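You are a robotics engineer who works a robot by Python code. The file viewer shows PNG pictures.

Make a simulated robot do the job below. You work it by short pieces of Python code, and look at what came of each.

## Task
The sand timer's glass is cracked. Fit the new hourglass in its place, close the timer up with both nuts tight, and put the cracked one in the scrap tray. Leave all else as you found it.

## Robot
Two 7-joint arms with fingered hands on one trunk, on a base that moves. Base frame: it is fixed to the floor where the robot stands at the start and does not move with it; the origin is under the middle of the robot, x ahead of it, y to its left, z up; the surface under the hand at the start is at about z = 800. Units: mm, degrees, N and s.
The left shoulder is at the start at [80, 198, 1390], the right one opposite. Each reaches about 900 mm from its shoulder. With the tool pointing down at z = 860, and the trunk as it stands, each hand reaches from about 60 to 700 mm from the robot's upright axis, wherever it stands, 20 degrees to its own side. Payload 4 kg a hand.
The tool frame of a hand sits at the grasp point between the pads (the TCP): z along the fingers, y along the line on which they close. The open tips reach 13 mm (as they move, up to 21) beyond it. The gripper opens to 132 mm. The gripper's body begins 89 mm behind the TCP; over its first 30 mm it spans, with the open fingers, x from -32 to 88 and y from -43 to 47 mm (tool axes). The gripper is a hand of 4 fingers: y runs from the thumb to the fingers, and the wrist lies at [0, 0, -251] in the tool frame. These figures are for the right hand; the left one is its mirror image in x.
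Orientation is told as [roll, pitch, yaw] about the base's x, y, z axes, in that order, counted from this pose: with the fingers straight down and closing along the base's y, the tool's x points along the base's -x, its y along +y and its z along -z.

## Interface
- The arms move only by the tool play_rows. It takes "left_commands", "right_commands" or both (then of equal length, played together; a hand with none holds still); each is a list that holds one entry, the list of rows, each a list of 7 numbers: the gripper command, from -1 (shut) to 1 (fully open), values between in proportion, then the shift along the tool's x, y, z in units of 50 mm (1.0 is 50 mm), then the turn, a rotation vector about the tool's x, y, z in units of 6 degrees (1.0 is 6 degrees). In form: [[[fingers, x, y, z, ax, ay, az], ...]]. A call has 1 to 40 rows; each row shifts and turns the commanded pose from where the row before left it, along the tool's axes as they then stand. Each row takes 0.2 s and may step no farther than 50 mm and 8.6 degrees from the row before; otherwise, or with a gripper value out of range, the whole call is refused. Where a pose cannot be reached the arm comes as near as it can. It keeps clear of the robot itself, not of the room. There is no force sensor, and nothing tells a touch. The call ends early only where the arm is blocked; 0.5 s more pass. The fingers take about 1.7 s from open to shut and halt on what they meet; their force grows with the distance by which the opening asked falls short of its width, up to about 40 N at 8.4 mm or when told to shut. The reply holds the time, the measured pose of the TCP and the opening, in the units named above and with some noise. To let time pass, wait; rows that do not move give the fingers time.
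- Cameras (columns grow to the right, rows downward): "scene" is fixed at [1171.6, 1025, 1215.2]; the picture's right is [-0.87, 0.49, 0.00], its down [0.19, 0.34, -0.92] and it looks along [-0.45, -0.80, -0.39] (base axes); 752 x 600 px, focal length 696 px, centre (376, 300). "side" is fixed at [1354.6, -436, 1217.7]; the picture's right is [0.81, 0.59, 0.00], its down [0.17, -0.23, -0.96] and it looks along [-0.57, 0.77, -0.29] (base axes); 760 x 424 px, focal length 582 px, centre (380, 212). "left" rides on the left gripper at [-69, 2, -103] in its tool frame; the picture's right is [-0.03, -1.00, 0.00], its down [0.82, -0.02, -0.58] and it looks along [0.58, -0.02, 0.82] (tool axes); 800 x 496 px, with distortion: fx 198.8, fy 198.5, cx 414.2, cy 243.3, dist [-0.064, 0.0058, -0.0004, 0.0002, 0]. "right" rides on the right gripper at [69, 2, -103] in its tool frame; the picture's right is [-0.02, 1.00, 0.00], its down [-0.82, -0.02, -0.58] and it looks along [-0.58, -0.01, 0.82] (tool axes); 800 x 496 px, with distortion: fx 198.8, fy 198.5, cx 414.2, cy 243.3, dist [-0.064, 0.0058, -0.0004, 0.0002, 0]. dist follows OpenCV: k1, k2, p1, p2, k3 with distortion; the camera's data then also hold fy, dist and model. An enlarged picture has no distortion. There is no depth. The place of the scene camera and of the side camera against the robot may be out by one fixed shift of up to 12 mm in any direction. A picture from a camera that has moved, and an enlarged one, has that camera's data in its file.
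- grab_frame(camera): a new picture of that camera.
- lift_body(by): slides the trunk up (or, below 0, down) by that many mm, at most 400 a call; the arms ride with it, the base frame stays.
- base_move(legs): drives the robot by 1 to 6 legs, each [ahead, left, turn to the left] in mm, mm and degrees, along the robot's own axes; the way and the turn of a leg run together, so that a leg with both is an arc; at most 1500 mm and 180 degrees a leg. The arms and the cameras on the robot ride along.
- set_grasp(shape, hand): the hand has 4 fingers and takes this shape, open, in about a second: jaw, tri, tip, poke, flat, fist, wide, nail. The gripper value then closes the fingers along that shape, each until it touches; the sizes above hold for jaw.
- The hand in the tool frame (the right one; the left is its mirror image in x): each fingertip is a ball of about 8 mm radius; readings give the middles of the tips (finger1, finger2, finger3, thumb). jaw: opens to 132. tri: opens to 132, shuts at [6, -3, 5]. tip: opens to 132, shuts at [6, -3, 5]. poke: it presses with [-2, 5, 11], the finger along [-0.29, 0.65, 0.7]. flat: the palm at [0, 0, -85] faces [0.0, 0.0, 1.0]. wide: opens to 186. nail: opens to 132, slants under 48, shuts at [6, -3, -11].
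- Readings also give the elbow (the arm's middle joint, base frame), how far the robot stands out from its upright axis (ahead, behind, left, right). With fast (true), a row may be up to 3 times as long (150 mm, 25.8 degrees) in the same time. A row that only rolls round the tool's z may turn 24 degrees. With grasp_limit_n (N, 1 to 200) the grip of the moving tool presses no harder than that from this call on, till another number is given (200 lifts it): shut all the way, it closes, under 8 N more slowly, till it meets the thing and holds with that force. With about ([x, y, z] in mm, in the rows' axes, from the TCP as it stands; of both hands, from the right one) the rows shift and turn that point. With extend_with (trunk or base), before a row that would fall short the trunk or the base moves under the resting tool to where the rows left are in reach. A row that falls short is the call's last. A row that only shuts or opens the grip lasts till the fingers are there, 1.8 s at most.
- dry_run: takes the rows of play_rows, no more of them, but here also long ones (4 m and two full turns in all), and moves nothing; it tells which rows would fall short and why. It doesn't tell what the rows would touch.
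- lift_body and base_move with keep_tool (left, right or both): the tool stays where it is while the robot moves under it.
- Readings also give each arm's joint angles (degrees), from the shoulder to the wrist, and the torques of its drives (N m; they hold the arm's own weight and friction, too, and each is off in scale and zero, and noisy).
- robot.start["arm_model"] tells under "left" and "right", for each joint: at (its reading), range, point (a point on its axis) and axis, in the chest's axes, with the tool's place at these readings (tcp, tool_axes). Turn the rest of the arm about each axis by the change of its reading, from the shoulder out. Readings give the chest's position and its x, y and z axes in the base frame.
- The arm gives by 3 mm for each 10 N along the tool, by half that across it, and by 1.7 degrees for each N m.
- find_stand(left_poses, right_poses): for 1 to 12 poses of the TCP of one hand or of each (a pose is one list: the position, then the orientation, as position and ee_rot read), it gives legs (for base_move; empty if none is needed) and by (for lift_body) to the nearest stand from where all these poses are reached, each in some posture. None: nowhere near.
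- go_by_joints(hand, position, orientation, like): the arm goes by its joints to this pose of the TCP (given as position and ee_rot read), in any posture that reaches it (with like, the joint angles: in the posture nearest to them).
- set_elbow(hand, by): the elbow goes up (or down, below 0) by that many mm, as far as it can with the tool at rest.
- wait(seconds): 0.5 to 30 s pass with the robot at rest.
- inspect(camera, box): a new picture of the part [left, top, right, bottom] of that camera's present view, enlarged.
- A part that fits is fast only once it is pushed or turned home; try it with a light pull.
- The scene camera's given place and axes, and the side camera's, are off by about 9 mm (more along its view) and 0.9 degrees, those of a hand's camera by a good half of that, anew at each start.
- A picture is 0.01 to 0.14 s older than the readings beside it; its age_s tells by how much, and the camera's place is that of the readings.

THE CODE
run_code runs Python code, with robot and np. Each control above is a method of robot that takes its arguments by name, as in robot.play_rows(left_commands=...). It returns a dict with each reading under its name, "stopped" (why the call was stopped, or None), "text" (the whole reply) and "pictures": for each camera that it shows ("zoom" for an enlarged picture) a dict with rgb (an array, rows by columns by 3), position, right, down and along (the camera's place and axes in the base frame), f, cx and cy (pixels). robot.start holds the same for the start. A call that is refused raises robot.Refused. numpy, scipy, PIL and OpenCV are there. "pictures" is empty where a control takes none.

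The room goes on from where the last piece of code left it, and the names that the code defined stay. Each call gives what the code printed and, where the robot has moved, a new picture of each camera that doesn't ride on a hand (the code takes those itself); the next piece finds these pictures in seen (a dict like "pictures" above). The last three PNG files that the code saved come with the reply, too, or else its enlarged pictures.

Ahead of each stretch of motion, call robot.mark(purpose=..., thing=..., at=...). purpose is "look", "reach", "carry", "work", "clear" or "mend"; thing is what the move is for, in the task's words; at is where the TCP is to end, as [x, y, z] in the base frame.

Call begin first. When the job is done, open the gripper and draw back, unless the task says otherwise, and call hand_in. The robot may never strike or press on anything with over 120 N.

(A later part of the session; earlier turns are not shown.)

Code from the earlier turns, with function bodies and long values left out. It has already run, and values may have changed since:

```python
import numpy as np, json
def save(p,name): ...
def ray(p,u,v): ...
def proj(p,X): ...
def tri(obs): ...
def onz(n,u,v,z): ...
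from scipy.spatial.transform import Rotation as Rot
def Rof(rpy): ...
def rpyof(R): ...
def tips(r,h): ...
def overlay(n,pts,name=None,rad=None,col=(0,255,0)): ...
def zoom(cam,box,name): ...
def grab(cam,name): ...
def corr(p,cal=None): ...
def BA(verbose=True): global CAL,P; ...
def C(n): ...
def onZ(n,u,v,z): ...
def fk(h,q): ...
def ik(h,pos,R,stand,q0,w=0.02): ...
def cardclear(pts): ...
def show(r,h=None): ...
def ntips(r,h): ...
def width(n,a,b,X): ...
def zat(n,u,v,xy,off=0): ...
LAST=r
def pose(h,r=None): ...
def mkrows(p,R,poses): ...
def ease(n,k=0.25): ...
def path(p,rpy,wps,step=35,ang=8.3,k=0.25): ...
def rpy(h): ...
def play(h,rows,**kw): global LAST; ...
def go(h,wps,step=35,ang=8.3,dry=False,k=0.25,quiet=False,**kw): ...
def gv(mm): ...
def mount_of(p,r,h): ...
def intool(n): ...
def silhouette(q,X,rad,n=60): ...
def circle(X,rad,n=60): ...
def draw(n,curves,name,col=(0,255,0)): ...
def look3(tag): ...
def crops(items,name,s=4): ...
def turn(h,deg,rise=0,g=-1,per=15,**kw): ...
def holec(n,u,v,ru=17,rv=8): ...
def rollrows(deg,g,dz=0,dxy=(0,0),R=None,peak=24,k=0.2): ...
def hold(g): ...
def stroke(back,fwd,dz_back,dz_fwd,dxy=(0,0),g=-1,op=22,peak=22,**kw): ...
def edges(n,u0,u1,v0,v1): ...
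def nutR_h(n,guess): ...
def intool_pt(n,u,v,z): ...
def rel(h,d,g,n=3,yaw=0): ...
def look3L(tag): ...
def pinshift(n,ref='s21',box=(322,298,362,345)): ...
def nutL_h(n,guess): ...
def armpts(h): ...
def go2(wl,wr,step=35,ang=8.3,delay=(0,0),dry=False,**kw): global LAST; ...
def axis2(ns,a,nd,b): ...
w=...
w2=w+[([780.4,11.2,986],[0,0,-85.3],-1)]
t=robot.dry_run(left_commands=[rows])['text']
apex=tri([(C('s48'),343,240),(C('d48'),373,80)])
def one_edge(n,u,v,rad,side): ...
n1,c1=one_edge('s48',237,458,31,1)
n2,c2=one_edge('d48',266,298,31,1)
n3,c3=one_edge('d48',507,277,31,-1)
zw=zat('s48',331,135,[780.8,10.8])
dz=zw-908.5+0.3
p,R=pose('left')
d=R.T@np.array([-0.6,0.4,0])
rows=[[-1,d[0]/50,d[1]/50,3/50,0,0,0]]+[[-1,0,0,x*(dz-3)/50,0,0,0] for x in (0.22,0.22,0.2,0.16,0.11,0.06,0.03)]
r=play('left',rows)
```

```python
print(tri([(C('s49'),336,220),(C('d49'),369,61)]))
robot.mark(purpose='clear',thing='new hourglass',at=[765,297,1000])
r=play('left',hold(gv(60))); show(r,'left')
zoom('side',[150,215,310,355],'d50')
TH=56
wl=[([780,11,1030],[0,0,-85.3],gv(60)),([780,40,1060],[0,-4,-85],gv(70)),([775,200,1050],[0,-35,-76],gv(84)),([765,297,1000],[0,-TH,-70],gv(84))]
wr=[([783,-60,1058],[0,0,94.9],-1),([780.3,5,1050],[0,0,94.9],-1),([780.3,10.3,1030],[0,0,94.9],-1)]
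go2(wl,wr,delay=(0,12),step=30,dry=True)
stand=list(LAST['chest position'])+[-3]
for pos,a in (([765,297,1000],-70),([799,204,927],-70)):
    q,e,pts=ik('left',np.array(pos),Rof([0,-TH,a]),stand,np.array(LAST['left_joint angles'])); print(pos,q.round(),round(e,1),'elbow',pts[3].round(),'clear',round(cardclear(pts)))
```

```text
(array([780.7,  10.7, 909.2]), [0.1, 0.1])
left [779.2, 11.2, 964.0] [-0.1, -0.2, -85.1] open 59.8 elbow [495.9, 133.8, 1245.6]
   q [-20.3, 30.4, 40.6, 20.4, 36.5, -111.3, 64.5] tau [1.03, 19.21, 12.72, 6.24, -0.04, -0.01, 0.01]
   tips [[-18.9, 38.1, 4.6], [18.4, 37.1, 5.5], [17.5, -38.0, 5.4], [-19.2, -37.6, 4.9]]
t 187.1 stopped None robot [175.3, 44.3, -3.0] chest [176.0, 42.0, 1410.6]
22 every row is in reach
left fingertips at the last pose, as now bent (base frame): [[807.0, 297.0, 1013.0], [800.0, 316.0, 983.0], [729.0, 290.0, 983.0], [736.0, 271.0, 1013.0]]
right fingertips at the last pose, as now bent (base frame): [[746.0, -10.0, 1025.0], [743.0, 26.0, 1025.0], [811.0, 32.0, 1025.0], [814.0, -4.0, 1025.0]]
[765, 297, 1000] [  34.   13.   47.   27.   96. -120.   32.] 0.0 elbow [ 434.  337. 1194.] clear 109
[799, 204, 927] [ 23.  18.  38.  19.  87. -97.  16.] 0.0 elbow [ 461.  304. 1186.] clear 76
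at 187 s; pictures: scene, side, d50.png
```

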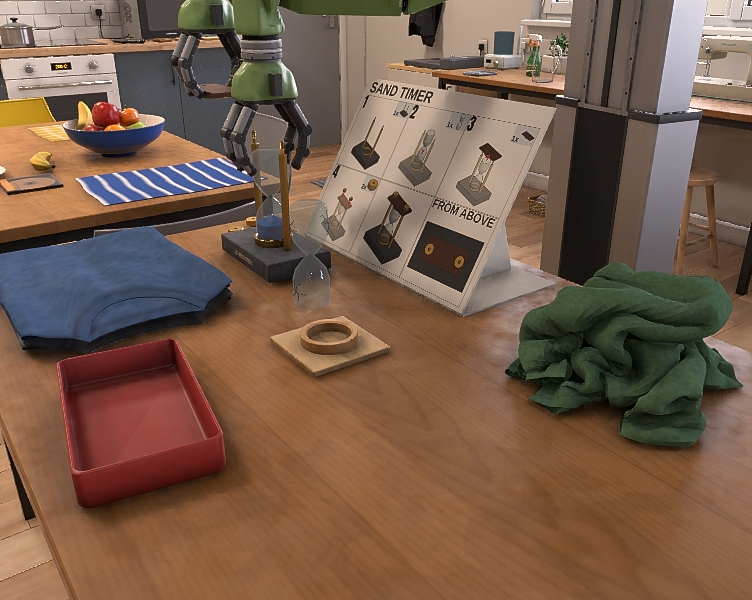

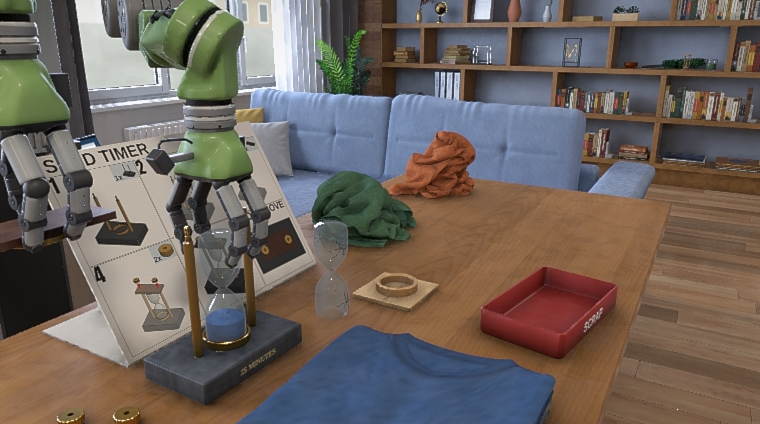

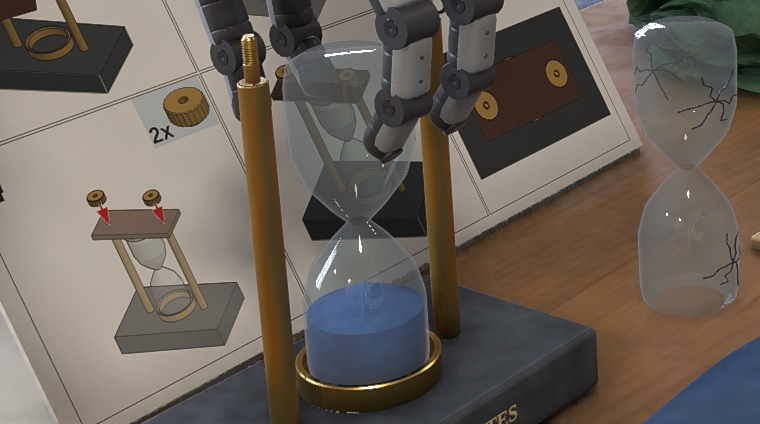

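```python
robot.mark(purpose='carry',thing='top plate',at=[780,10,1030])
go2(wl,wr,delay=(0,12),step=30); print(cardclear(armpts('left')))
zoom('right',[320,130,520,340],'r51'); zoom('scene',[205,80,335,180],'s51'); zoom('side',[145,175,295,259],'d51')
```

```text
left [764.5, 297.1, 999.2] [0.3, -56.0, -70.5] open 81.8 elbow [430.9, 337.0, 1209.3]
   q [33.8, 11.3, 54.1, 18.7, 94.3, -117.5, 28.0] tau [0.7, 15.2, 12.43, 6.17, 0.65, 0.42, 0.04]
   tips [[-17.4, 49.3, 4.8], [17.5, 49.5, 4.7], [17.9, -50.3, 4.8], [-19.6, -49.8, 4.8]]
right [777.7, 10.5, 1030.8] [-0.1, 0.0, 94.9] open 52.5 elbow [481.0, -81.2, 1268.8]
   q [-20.4, 28.7, 50.4, 20.6, 43.0, -123.5, -124.6] tau [1.06, 19.91, 13.4, 4.99, -0.25, -0.19, -0.02]
   tips [[17.8, 33.7, 5.0], [-17.8, 34.4, 5.1], [-18.3, -33.7, 5.1], [18.1, -33.8, 4.6]]
t 192.6 stopped None robot [175.3, 44.3, -3.0] chest [175.9, 45.1, 1412.7]
120.82017761359705
at 193 s; pictures: scene, side, r51.png, s51.png, d51.png
```

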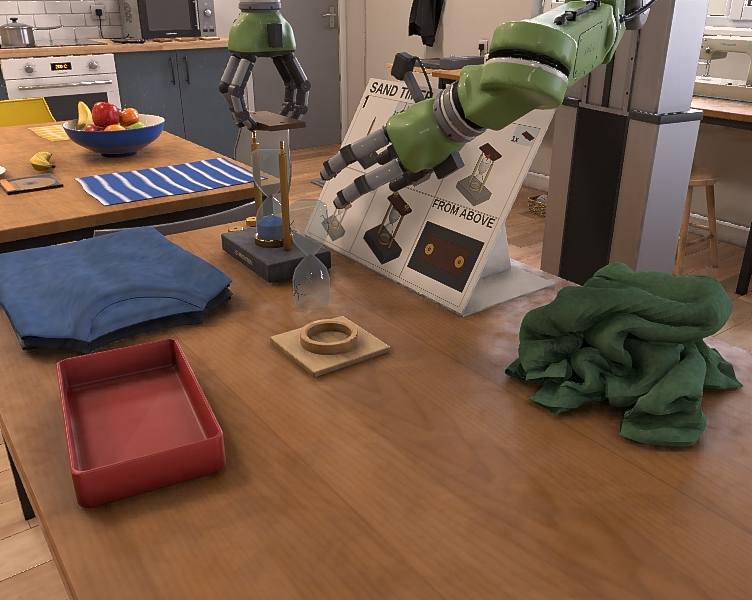

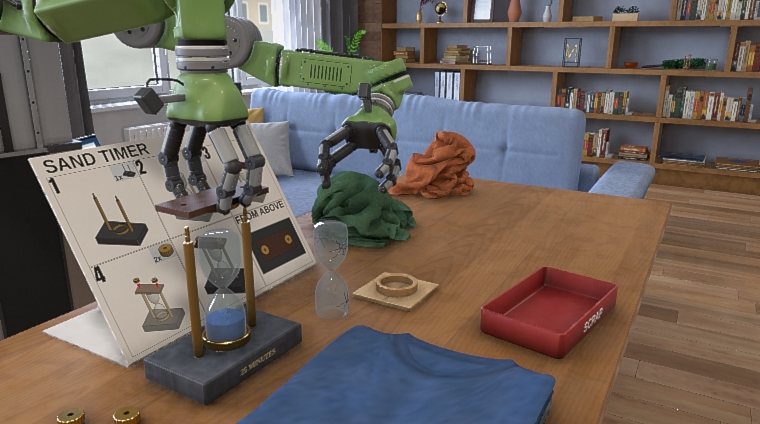

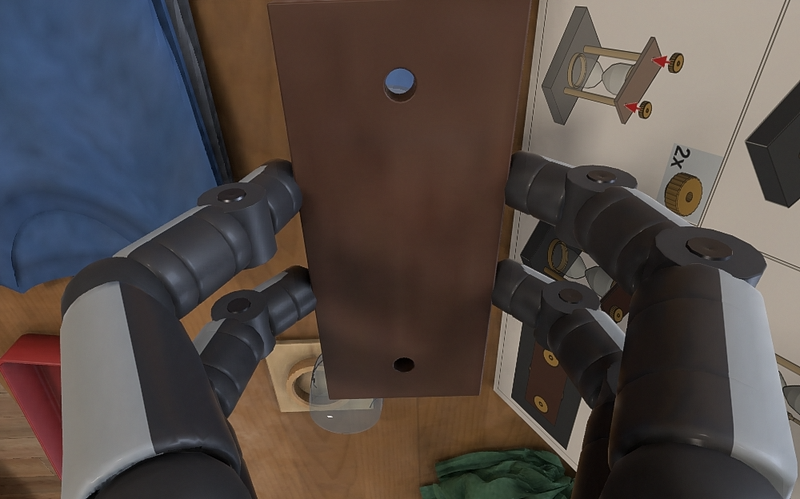

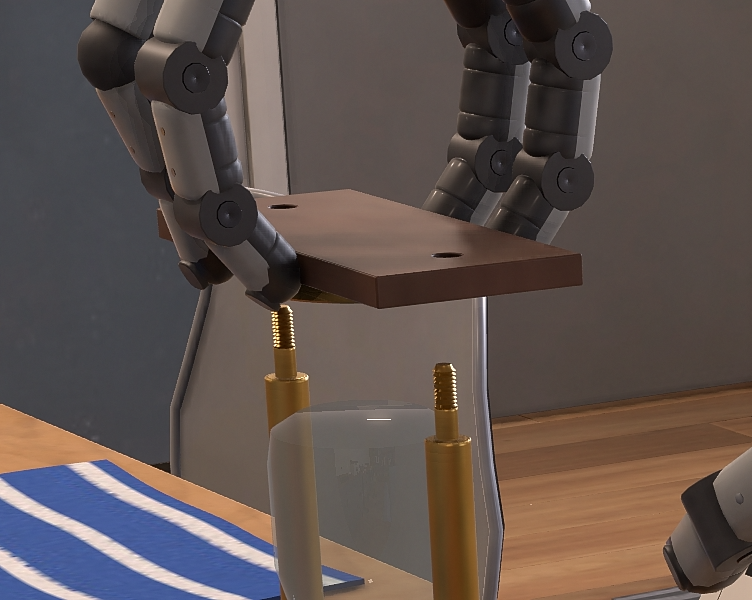

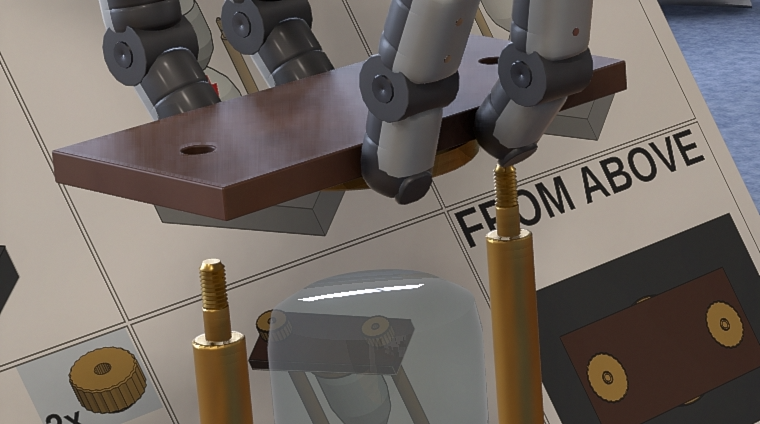

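```python
hR=tri([(C('s51'),283,206.5),(C('d51'),197.5,149.5)]); hL=tri([(C('s51'),447,255),(C('d51'),493,60.5)]); print(hR,hL)
pR=tri([(C('s37'),282,307),(C('d51'),211.5,261.5)]); pL=tri([(C('s51'),444,364.5),(C('d51'),505,164.5)]); print(pR,pL)
print('before',tri([(C('s36'),278,245.5),(C('d36'),204,194.5)]))
print('corners',tri([(C('s51'),377,277),(C('d51'),626,62)]),tri([(C('s51'),157,211),(C('d51'),222,187)]),zat('s51',582,254,[744.3,73.7]),zat('d51',53,153,[755.5,-57.3]))
```

```text
(array([ 782.1,  -36.1, 1031.2]), [0.0, 0.0]) (array([ 773.6,   59.3, 1031.8]), [0.0, 0.0])
(array([ 784.2,  -36.7, 1004.5]), [0.1, 0.1]) (array([ 776.1,   59. , 1004.4]), [0.0, 0.0])
before (array([ 784. ,  -36.9, 1020.9]), [0.0, 0.0])
corners (array([ 800.7,   80.1, 1031.7]), [0.3, 0.3]) (array([ 812.2,  -51.3, 1030.8]), [0.5, 0.5]) 1031.6 1030.5
at 193 s; pictures: none, as the robot has not moved
```

```python
def relw(h,dw,g,n=4,rot=(0,0,0)):
    """base-frame shift dw and small base-frame rotation vector (deg), eased"""
    p,R=pose(h); f=ease(n,0.4)
    return mkrows(p,R,[(p+np.array(dw,float)*x,Rot.from_rotvec(np.radians(rot)*x).as_matrix()@R,g) for x in f])
robot.mark(purpose='carry',thing='top plate',at=[780,10,1015])
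r=play('right',relw('right',[2.3,-0.45,-16],-1,4,(-0.3,0,-0.2))); show(r,'right')
zoom('right',[320,130,520,340],'r52'); zoom('scene',[205,80,335,180],'s52'); zoom('side',[145,175,295,259],'d52')
```

```text
right [780.9, 9.9, 1013.9] [0.0, 0.0, 94.9] open 52.5 elbow [480.4, -82.7, 1262.2]
   q [-20.3, 29.5, 47.1, 21.0, 41.2, -120.6, -126.3] tau [0.72, 19.57, 14.49, 4.57, -0.31, -0.15, -0.06]
   tips [[17.8, 33.7, 5.0], [-17.8, 34.4, 5.1], [-18.3, -33.7, 5.1], [18.1, -33.8, 4.6]]
t 193.7 stopped None robot [175.3, 44.2, -3.0] chest [175.9, 45.2, 1412.7]
at 194 s; pictures: scene, side, r52.png, s52.png, d52.png
```

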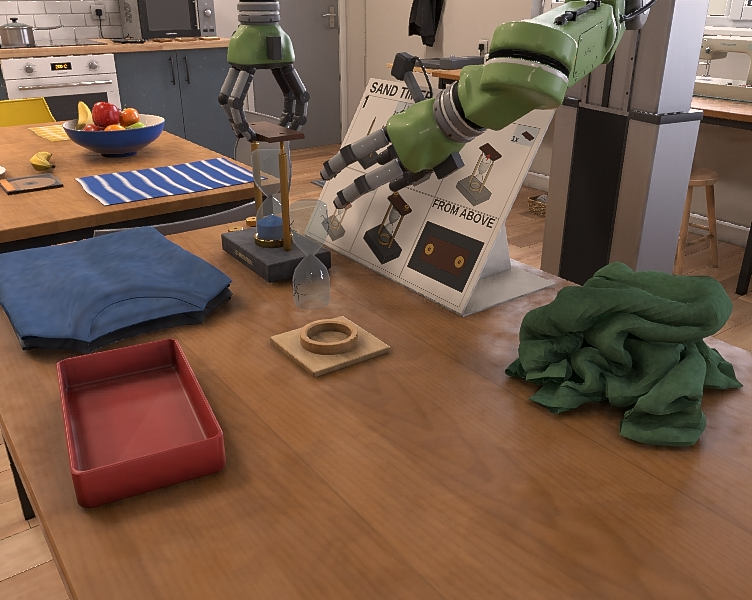

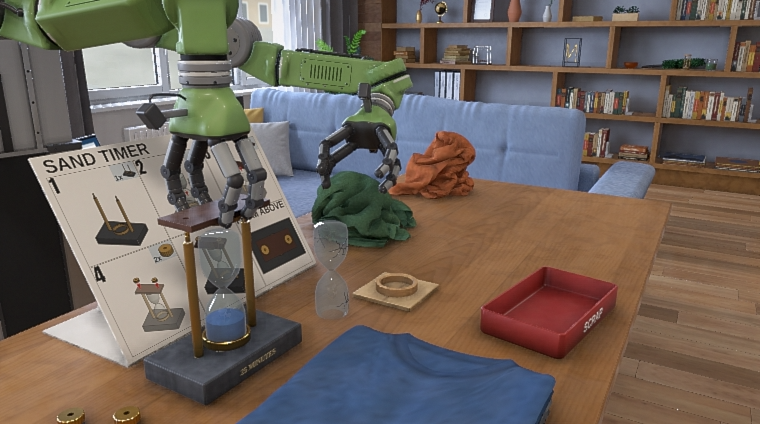

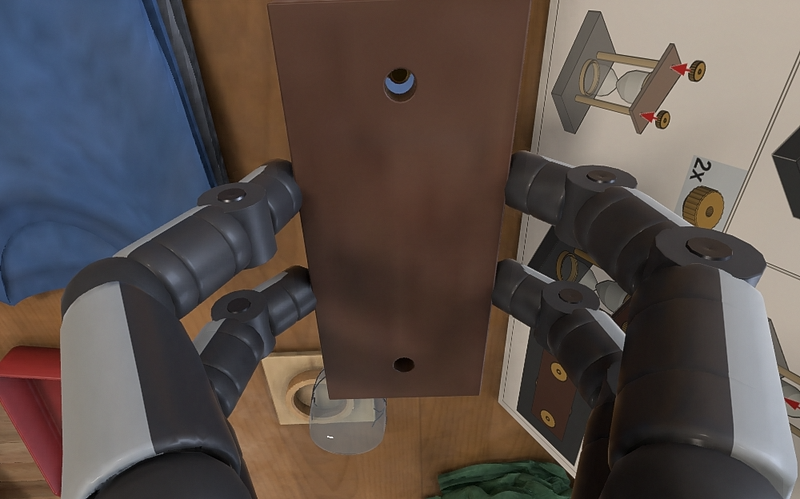

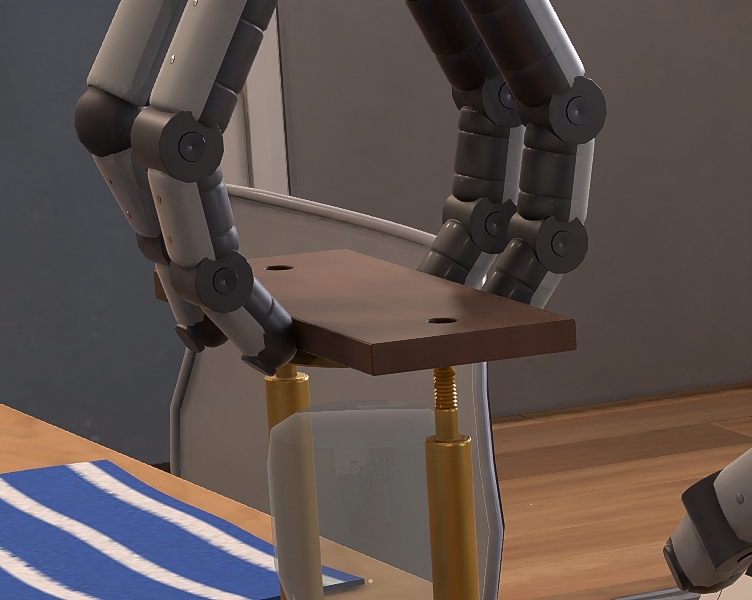

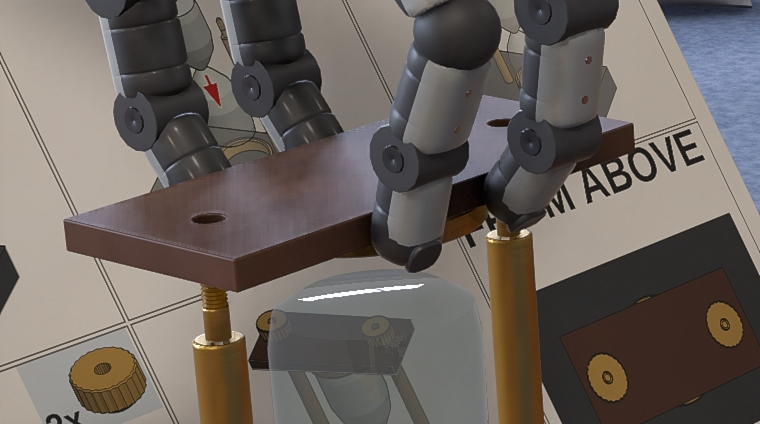

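```python
hR=tri([(C('s52'),279,267.7),(C('d52'),208,218.3)]); hL=tri([(C('s52'),441.5,320.7),(C('d52'),503,122.5)]); print(hR,hL)
e=((pR[0]-hR[0])+(pL[0]-hL[0]))/2; print(e)
assert np.abs(e[:2]).max()<1.0
r=play('right',relw('right',[e[0],e[1],-12],-1,6)); show(r,'right')
zoom('right',[320,130,520,340],'r53'); zoom('scene',[205,80,335,180],'s53'); zoom('side',[145,175,295,259],'d53')
```

```text
(array([ 784.3,  -36.6, 1015. ]), [0.0, 0.0]) (array([ 776.1,   59.2, 1015.6]), [0.0, 0.0])
[ -0.05  -0.15 -10.85]
right [781.9, 11.5, 1001.7] [0.0, -0.1, 94.8] open 52.5 elbow [480.6, -82.6, 1258.1]
   q [-20.4, 29.8, 45.0, 21.4, 40.0, -118.5, -127.5] tau [1.15, 19.74, 13.95, 5.06, -0.2, -0.26, -0.05]
   tips [[17.8, 33.7, 5.0], [-17.8, 34.4, 5.1], [-18.3, -33.7, 5.1], [18.1, -33.8, 4.6]]
t 195.4 stopped None robot [175.3, 44.2, -3.0] chest [175.8, 45.1, 1412.7]
at 195 s; pictures: scene, side, r53.png, s53.png, d53.png
```

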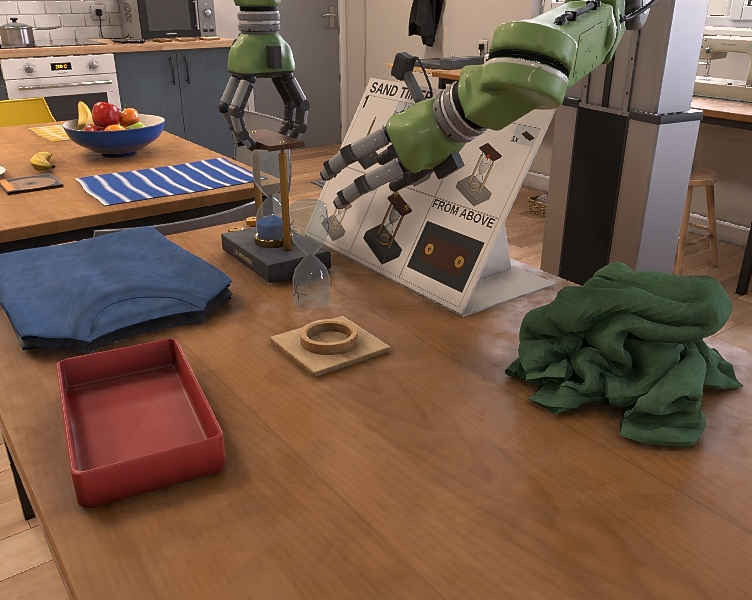

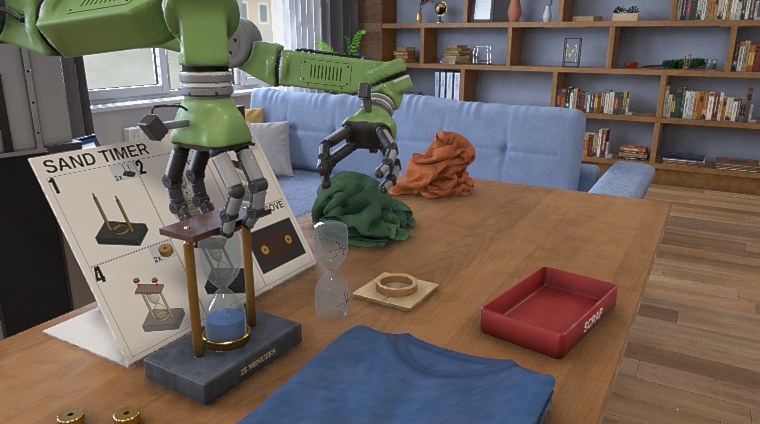

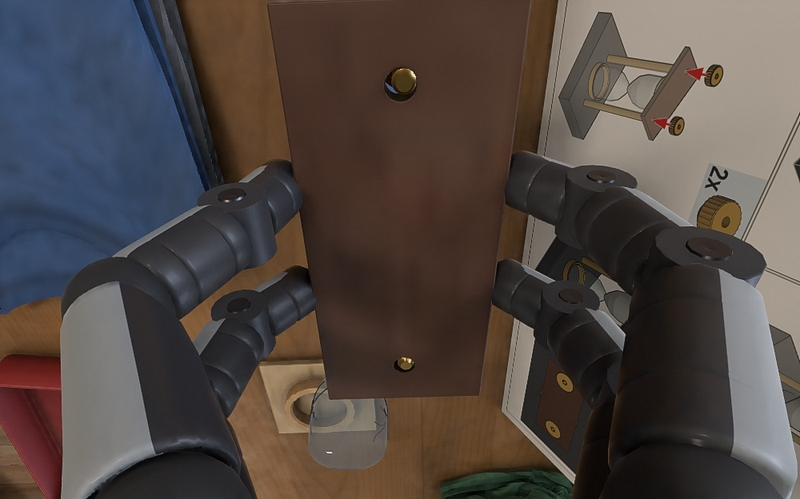

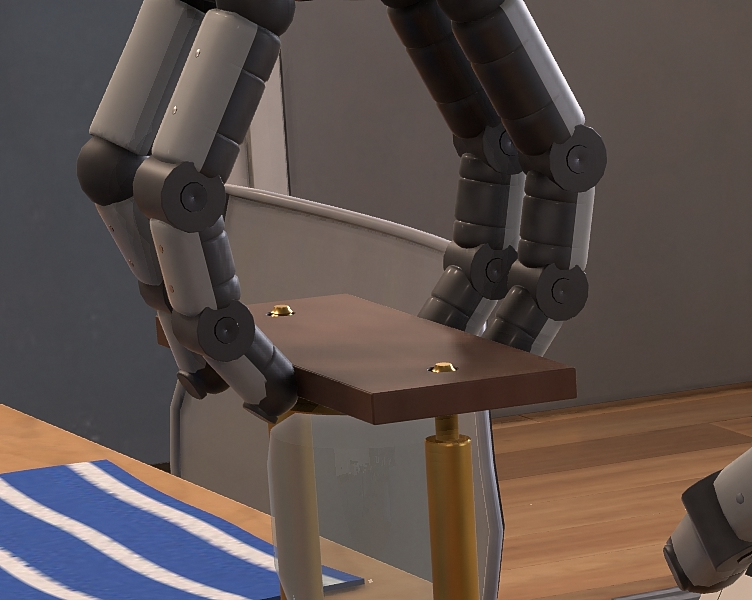

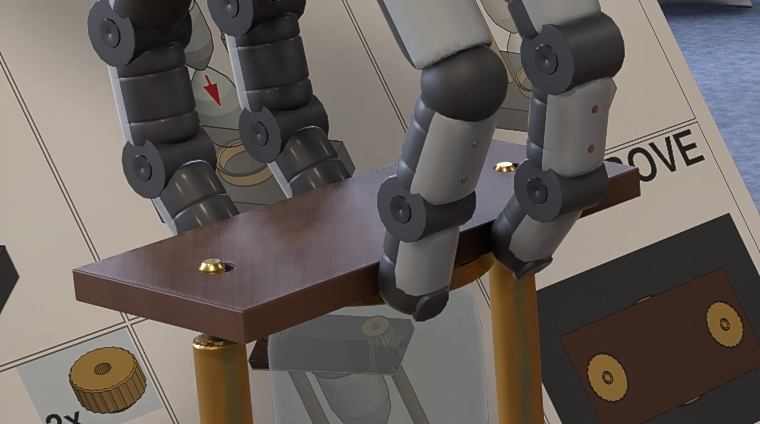

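```python
zt=[zat('s53',373,394,[803.8,79.3]),zat('d53',243,311,[815.4,-51.4])]; print(zt)
dz=np.mean(zt)-993.1+0.2
r=play('right',relw('right',[-0.4,-0.3,-dz],-1,7)); show(r,'right')
zoom('right',[320,130,520,340],'r54'); zoom('scene',[205,80,335,180],'s54'); zoom('side',[145,175,295,259],'d54')
```

```text
[np.float64(1003.5), np.float64(1002.9)]
right [781.3, 9.9, 993.0] [0.1, 0.1, 94.8] open 52.3 elbow [482.8, -82.5, 1256.3]
   q [-20.3, 29.5, 44.0, 21.9, 39.3, -117.1, -128.3] tau [0.72, 20.03, 13.5, 5.09, -0.46, -0.22, 0.13]
   tips [[17.8, 33.7, 5.0], [-17.8, 34.4, 5.1], [-18.3, -33.7, 5.1], [18.1, -33.8, 4.6]]
t 196.9 stopped None robot [175.3, 44.3, -3.0] chest [175.8, 45.2, 1412.7]
at 197 s; pictures: scene, side, r54.png, s54.png, d54.png
```

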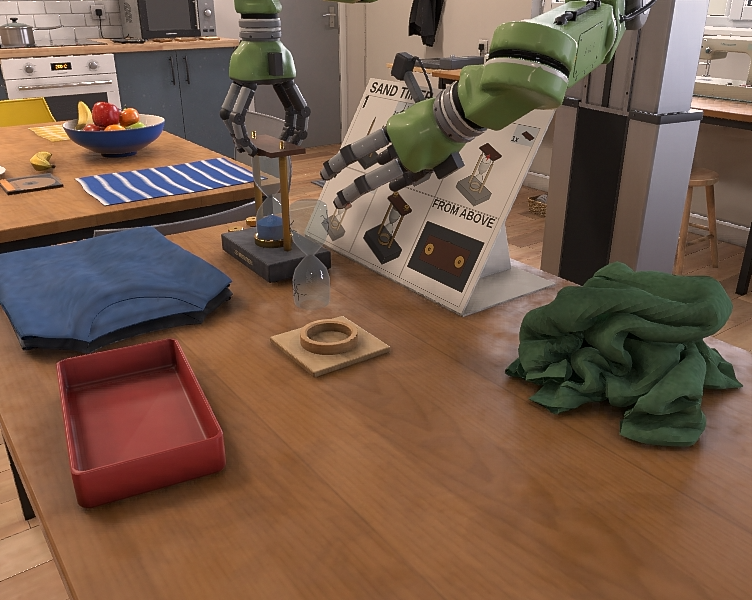

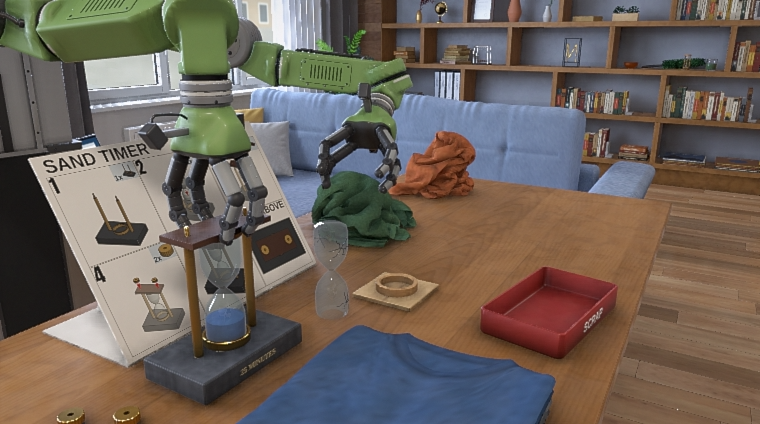

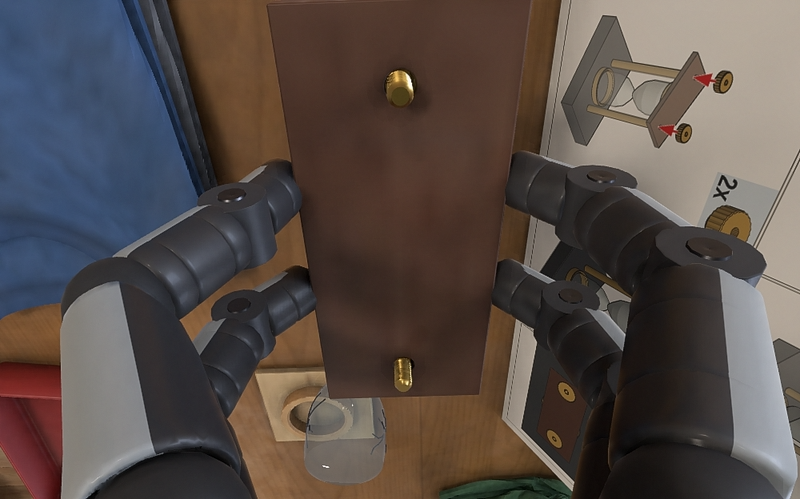

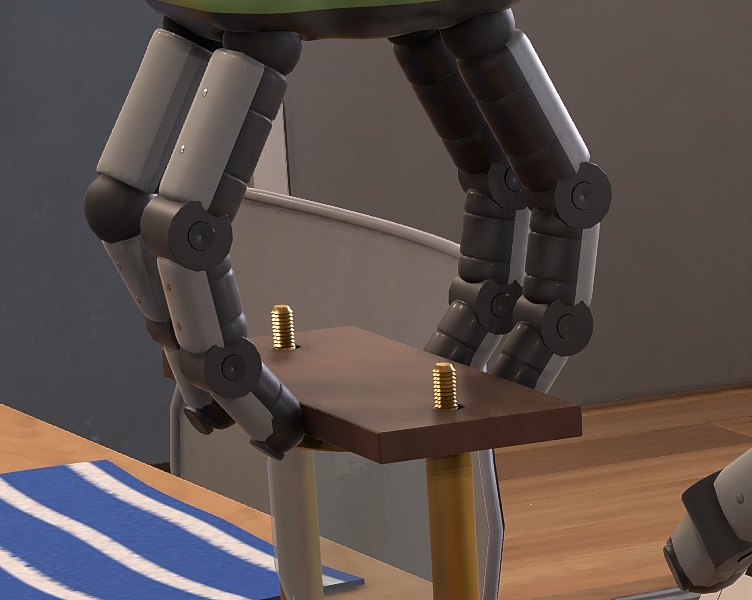

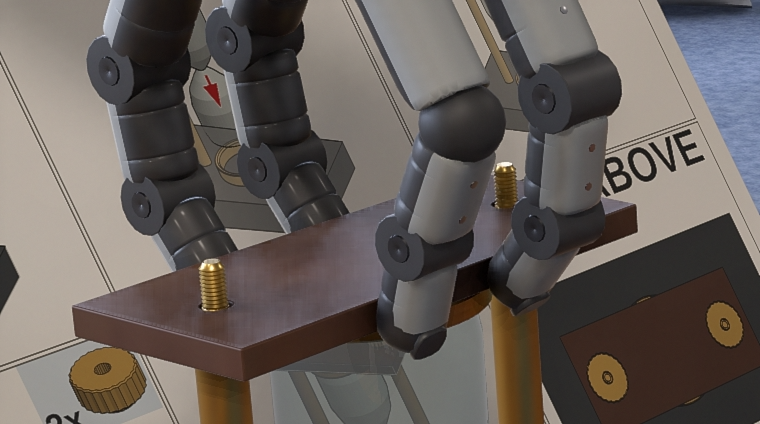

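```python
robot.mark(purpose='clear',thing='top plate',at=[781,10,1045])
r=play('right',hold(gv(74)))
zoom('scene',[205,80,335,180],'s55')
robot.mark(purpose='reach',thing='right nut',at=[793,-143,833])
go('right',[([781,10,1035],[0,0,94.8],gv(74)),([783,-25,1055],[0,0,94],gv(74)),([791,-125,1045],[0,0,88],gv(32)),([793.2,-143,990],[0,0,85],gv(32)),([793.2,-142.8,833],[0,0,85],gv(32))],step=36)
zoom('right',[340,165,500,285],'r56'); zoom('scene',[205,80,335,180],'s56'); zoom('side',[40,335,200,424],'d56')
```

```text
right [794.4, -145.0, 831.8] [0.0, 0.2, 85.0] open 31.8 elbow [521.0, -149.9, 1233.5]
   q [-4.4, 48.5, 3.1, 16.7, 22.8, -80.6, -150.6] tau [1.42, 23.31, 11.46, 4.36, -0.14, -0.05, 0.06]
   tips [[18.8, 24.9, 4.6], [-17.9, 23.2, 5.0], [-18.4, -23.7, 6.1], [17.8, -23.9, 4.5]]
t 201.9 stopped None robot [175.3, 44.3, -3.0] chest [176.7, 45.4, 1419.1]
at 202 s; pictures: scene, side, r56.png, s56.png, d56.png
```

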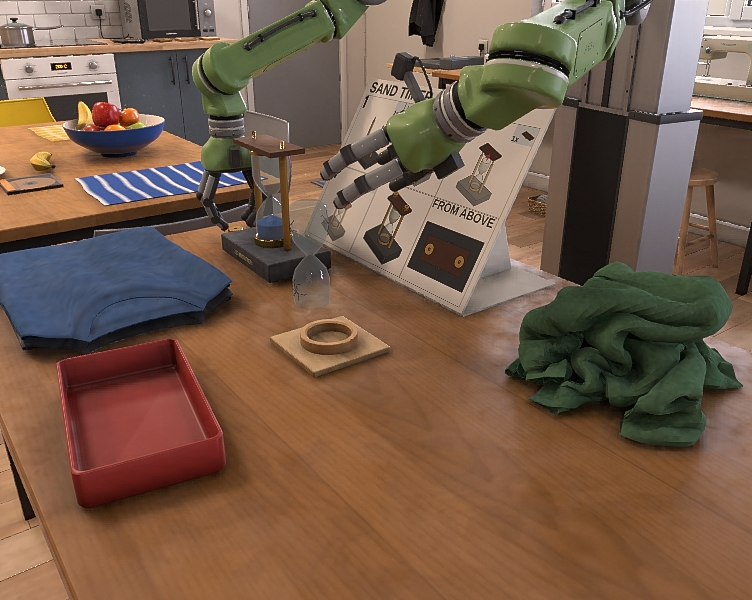

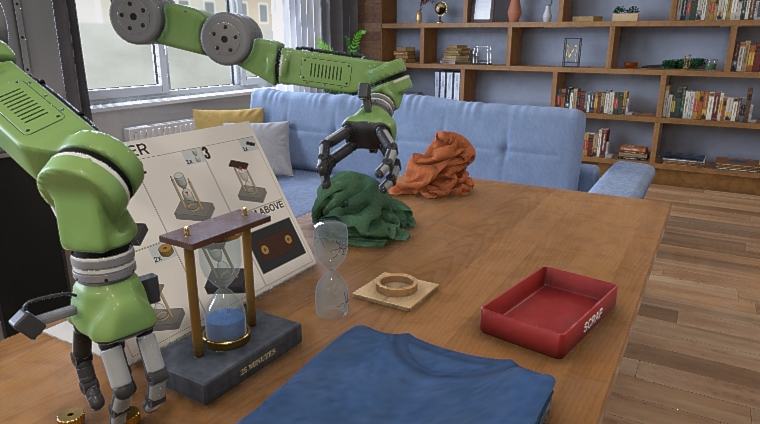

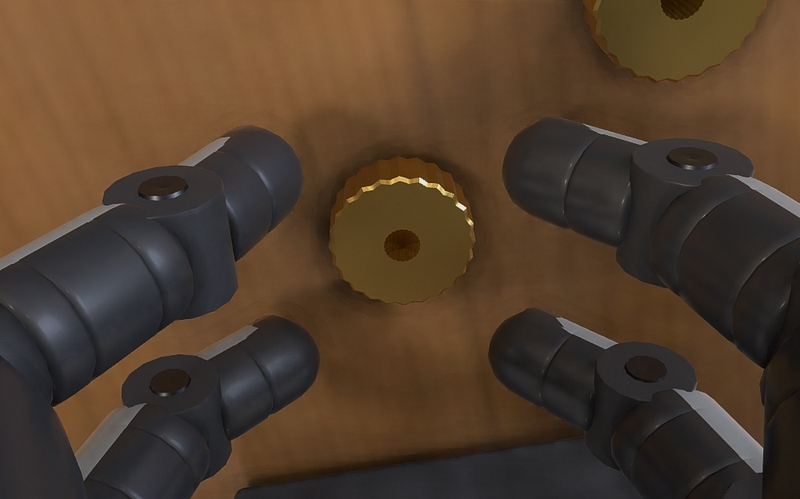

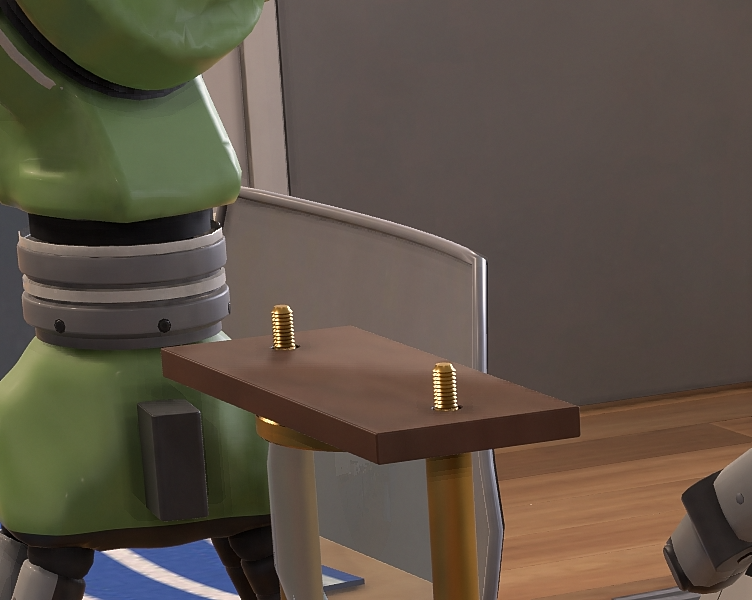

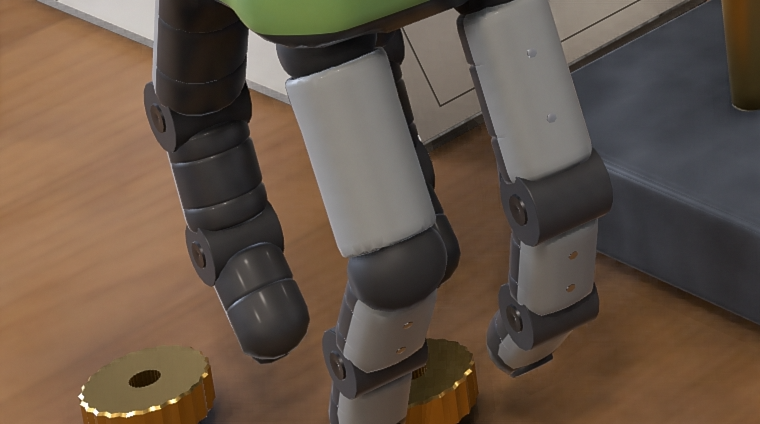

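```python
nL=tri([(C('s48'),231,352.5),(C('d31'),335,378)]); nR=tri([(C('s48'),126,410),(C('d31'),601,372)]); print(nL,nR)
p,R=pose('right'); zt=p[2]-nR[0][2]; X=intool_pt('r56',402,245.5,zt); print(zt,X,R.T@(nR[0]-p))
r=play('right',rel('right',[X[0],X[1],zt-1.6],gv(24),5)); show(r,'right')
zoom('right',[340,165,500,285],'r57'); zoom('side',[40,335,200,424],'d57')
```

```text
(array([ 746.2, -182.1,  814.6]), [0.1, 0.1]) (array([ 793.9, -143.4,  814.5]), [0.0, 0.0])
17.299999999999955 [-1.5  0.5 17.3] [-1.61071247  0.63754654 17.29448293]
!! None ['right hand out of reach, approached as far as the arm can: row 3 (row 3: the arm is stretched; short by 3.0 mm and 0.0 degrees)']
right [793.6, -143.4, 826.5] [0.0, 0.2, 85.0] open 23.5 elbow [530.3, -150.9, 1245.7]
   q [-4.6, 54.7, -3.7, 13.1, 20.9, -75.4, -152.3] tau [0.61, 20.89, 11.69, 3.66, -0.21, -0.14, 0.01]
   tips [[18.4, 19.8, 4.7], [-17.8, 20.0, 5.2], [-18.4, -20.3, 5.3], [18.4, -20.2, 5.0]]
t 202.9 stopped None robot [175.3, 44.3, -3.0] chest [176.3, 45.3, 1419.0]
at 203 s; pictures: scene, side, r57.png, d57.png
```

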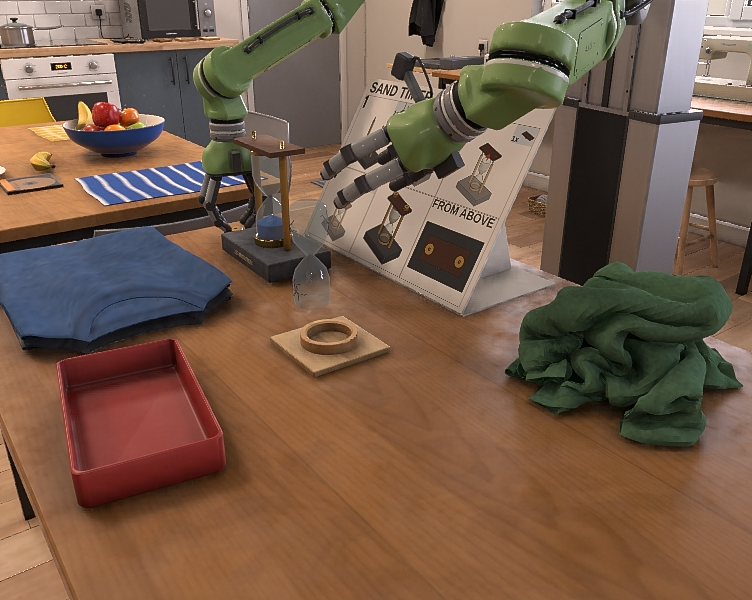

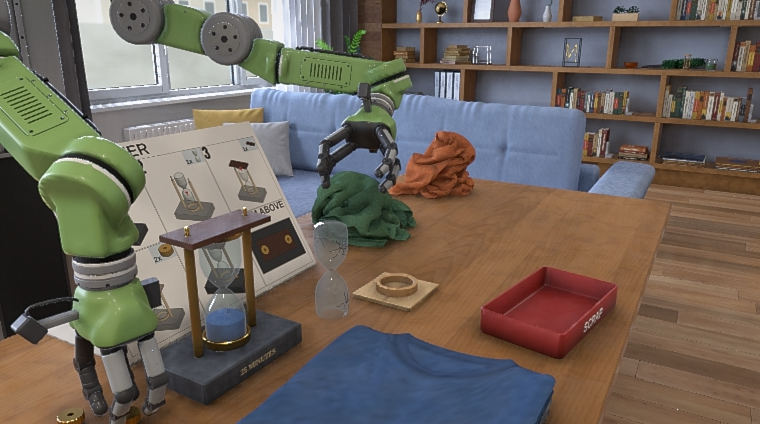

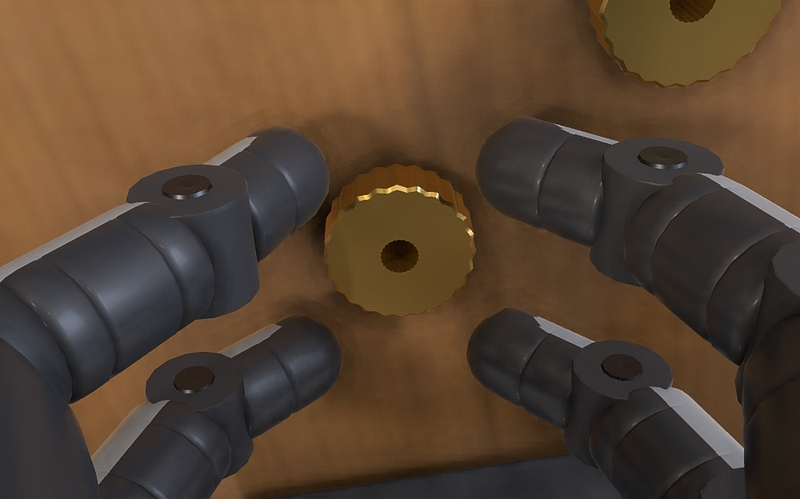

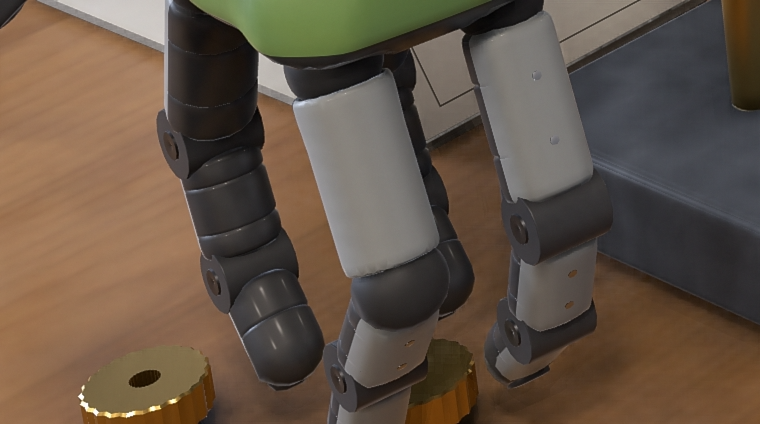

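```python
r=robot.lift_body(by=-20,keep_tool='both'); LAST=r; show(r)
zoom('right',[340,165,500,285],'r58'); print(cardclear(armpts('left')),cardclear(armpts('right')))
```

```text
left [765.9, 297.8, 1000.5] [0.3, -56.0, -70.5] open 81.8 elbow [430.4, 338.2, 1208.7]
   q [33.8, 11.9, 50.0, 23.0, 94.8, -118.2, 29.2] tau [1.01, 15.78, 11.83, 5.89, 0.77, 0.38, 0.02]
   tips [[-17.4, 49.3, 4.8], [17.5, 49.5, 4.7], [17.9, -50.3, 4.8], [-19.6, -49.8, 4.8]]
right [793.8, -143.5, 826.4] [0.0, 0.2, 85.0] open 23.5 elbow [527.4, -149.8, 1242.6]
   q [-4.6, 54.1, -2.6, 13.0, 21.0, -75.7, -152.2] tau [0.6, 21.53, 11.19, 2.97, -0.29, -0.15, -0.02]
   tips [[18.4, 19.8, 4.7], [-17.8, 20.0, 5.2], [-18.4, -20.3, 5.3], [18.4, -20.2, 5.0]]
t 204.7 stopped None robot [175.3, 44.3, -3.0] chest [176.2, 44.6, 1418.1]
118.03708484253538 132.41495324423207
at 205 s; pictures: scene, side, r58.png
```

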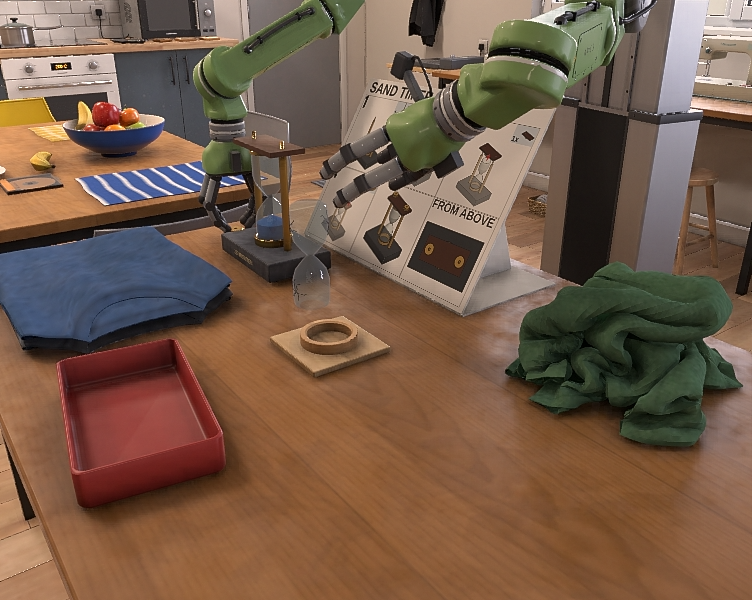

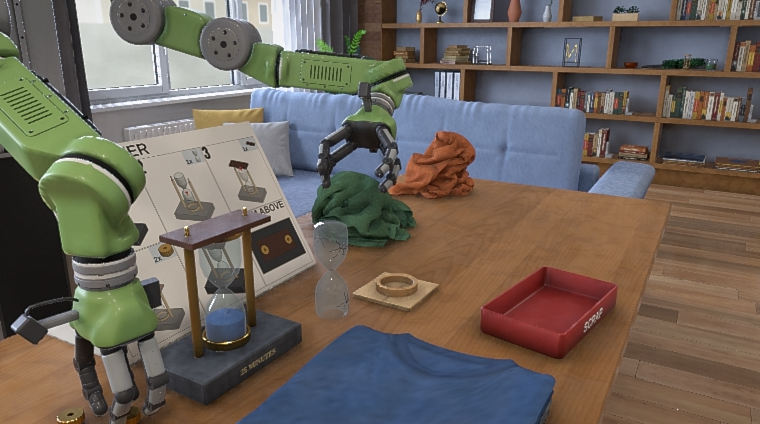

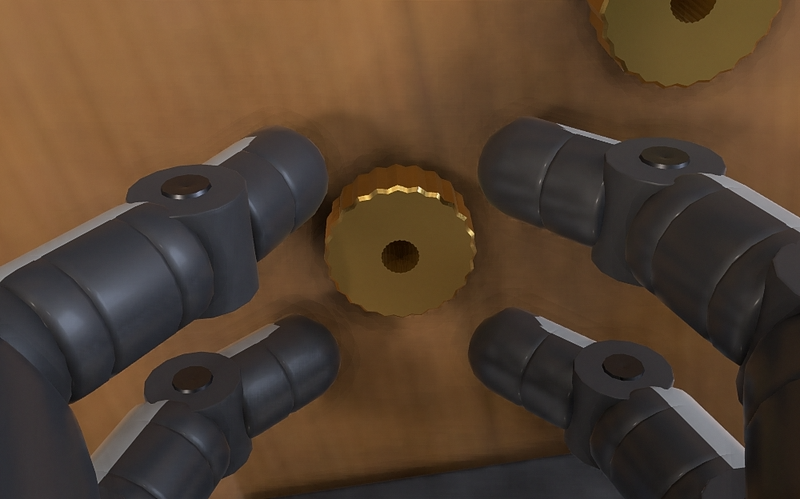

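```python
print([l for l in r['text'].split('\n') if not l.startswith(('left_','right_'))])
print(robot.dry_run(right_commands=[rel('right',[0,0,10.4],gv(24),4)])['text'])
```

```text
['time_s: 204.7', 'right hand out of reach, approached as far as the arm can: row 1', 'trunk travel left (down, up): [-828.0, 12.0]', 'robot x, y, heading: [175.3, 44.3, -3.0]', 'stands out: [692.0, 275.0, 526.0, 275.0]', 'chest position: [176.2, 44.6, 1418.1]', 'chest axes: [[0.9986, -0.0535, -0.0032], [0.0535, 0.9986, -0.0009], [0.0032, 0.0007, 1.0]]']
right hand would fall short: row 3 (row 3: the arm is stretched; short by 5.0 mm and 0.0 degrees; the last pose is in reach with the trunk moved by -150.0 mm; with extend_with the robot looks for a place from which the rows are in reach)
right fingertips at the last pose, as now bent (base frame): [[770.0, -159.0, 812.0], [773.0, -123.0, 811.0], [813.0, -127.0, 812.0], [810.0, -163.0, 812.0]]
at 205 s; pictures: scene, side
```

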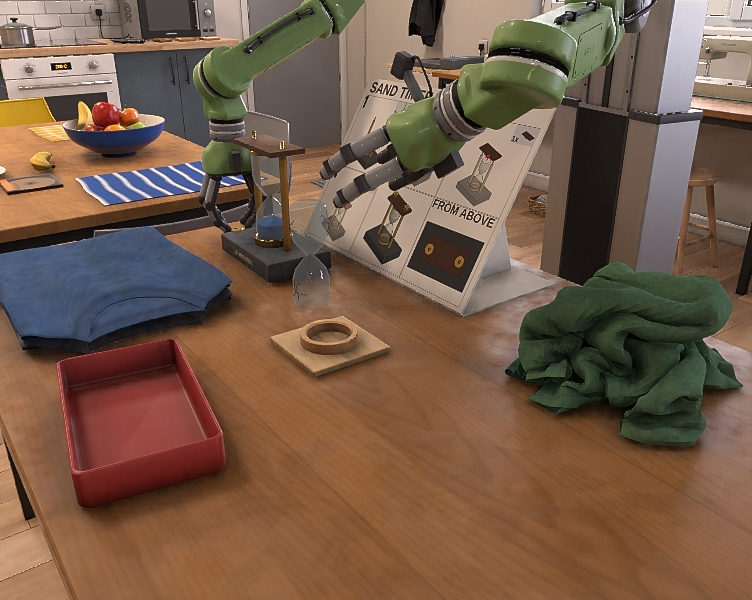

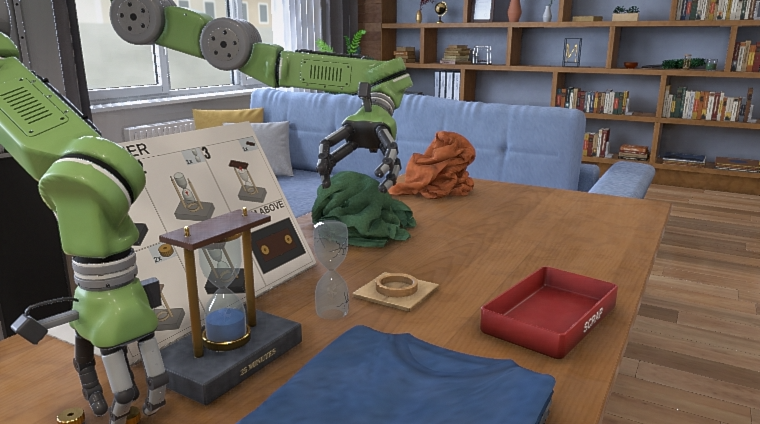

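```python
print(intool_pt('r58',400.5,256.5,11.9))
robot.mark(purpose='reach',thing='right nut',at=[794,-143,816])
r=robot.lift_body(by=-10); LAST=r; show(r); print([l for l in r['text'].split('\n') if not l.startswith(('left_','right_'))])
zoom('right',[340,165,500,285],'r59'); zoom('side',[40,335,200,424],'d59')
```

```text
[-0.7  0.  11.9]
left [767.0, 297.2, 991.7] [0.3, -56.0, -70.5] open 81.8 elbow [434.8, 340.7, 1196.6]
   q [33.9, 11.9, 49.7, 23.2, 94.8, -118.2, 29.1] tau [0.8, 15.55, 12.25, 6.08, 0.84, 0.3, 0.06]
   tips [[-17.4, 49.3, 4.8], [17.5, 49.5, 4.7], [17.9, -50.3, 4.8], [-19.6, -49.8, 4.8]]
right [793.5, -143.5, 816.6] [0.0, 0.2, 85.0] open 23.5 elbow [530.9, -150.3, 1236.0]
   q [-4.6, 54.9, -4.4, 14.1, 21.1, -75.8, -152.2] tau [0.7, 21.84, 12.04, 3.81, -0.24, -0.11, -0.03]
   tips [[18.4, 19.8, 4.7], [-17.8, 20.0, 5.2], [-18.4, -20.3, 5.3], [18.4, -20.2, 5.0]]
t 205.6 stopped None robot [175.3, 44.3, -3.0] chest [176.6, 45.2, 1408.8]
['time_s: 205.6', 'trunk travel left (down, up): [-818.0, 22.0]', 'robot x, y, heading: [175.3, 44.3, -3.0]', 'stands out: [692.0, 275.0, 527.0, 275.0]', 'chest position: [176.6, 45.2, 1408.8]', 'chest axes: [[0.9986, -0.0535, -0.0034], [0.0535, 0.9986, -0.001], [0.0034, 0.0008, 1.0]]']
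at 206 s; pictures: scene, side, r59.png, d59.png
```

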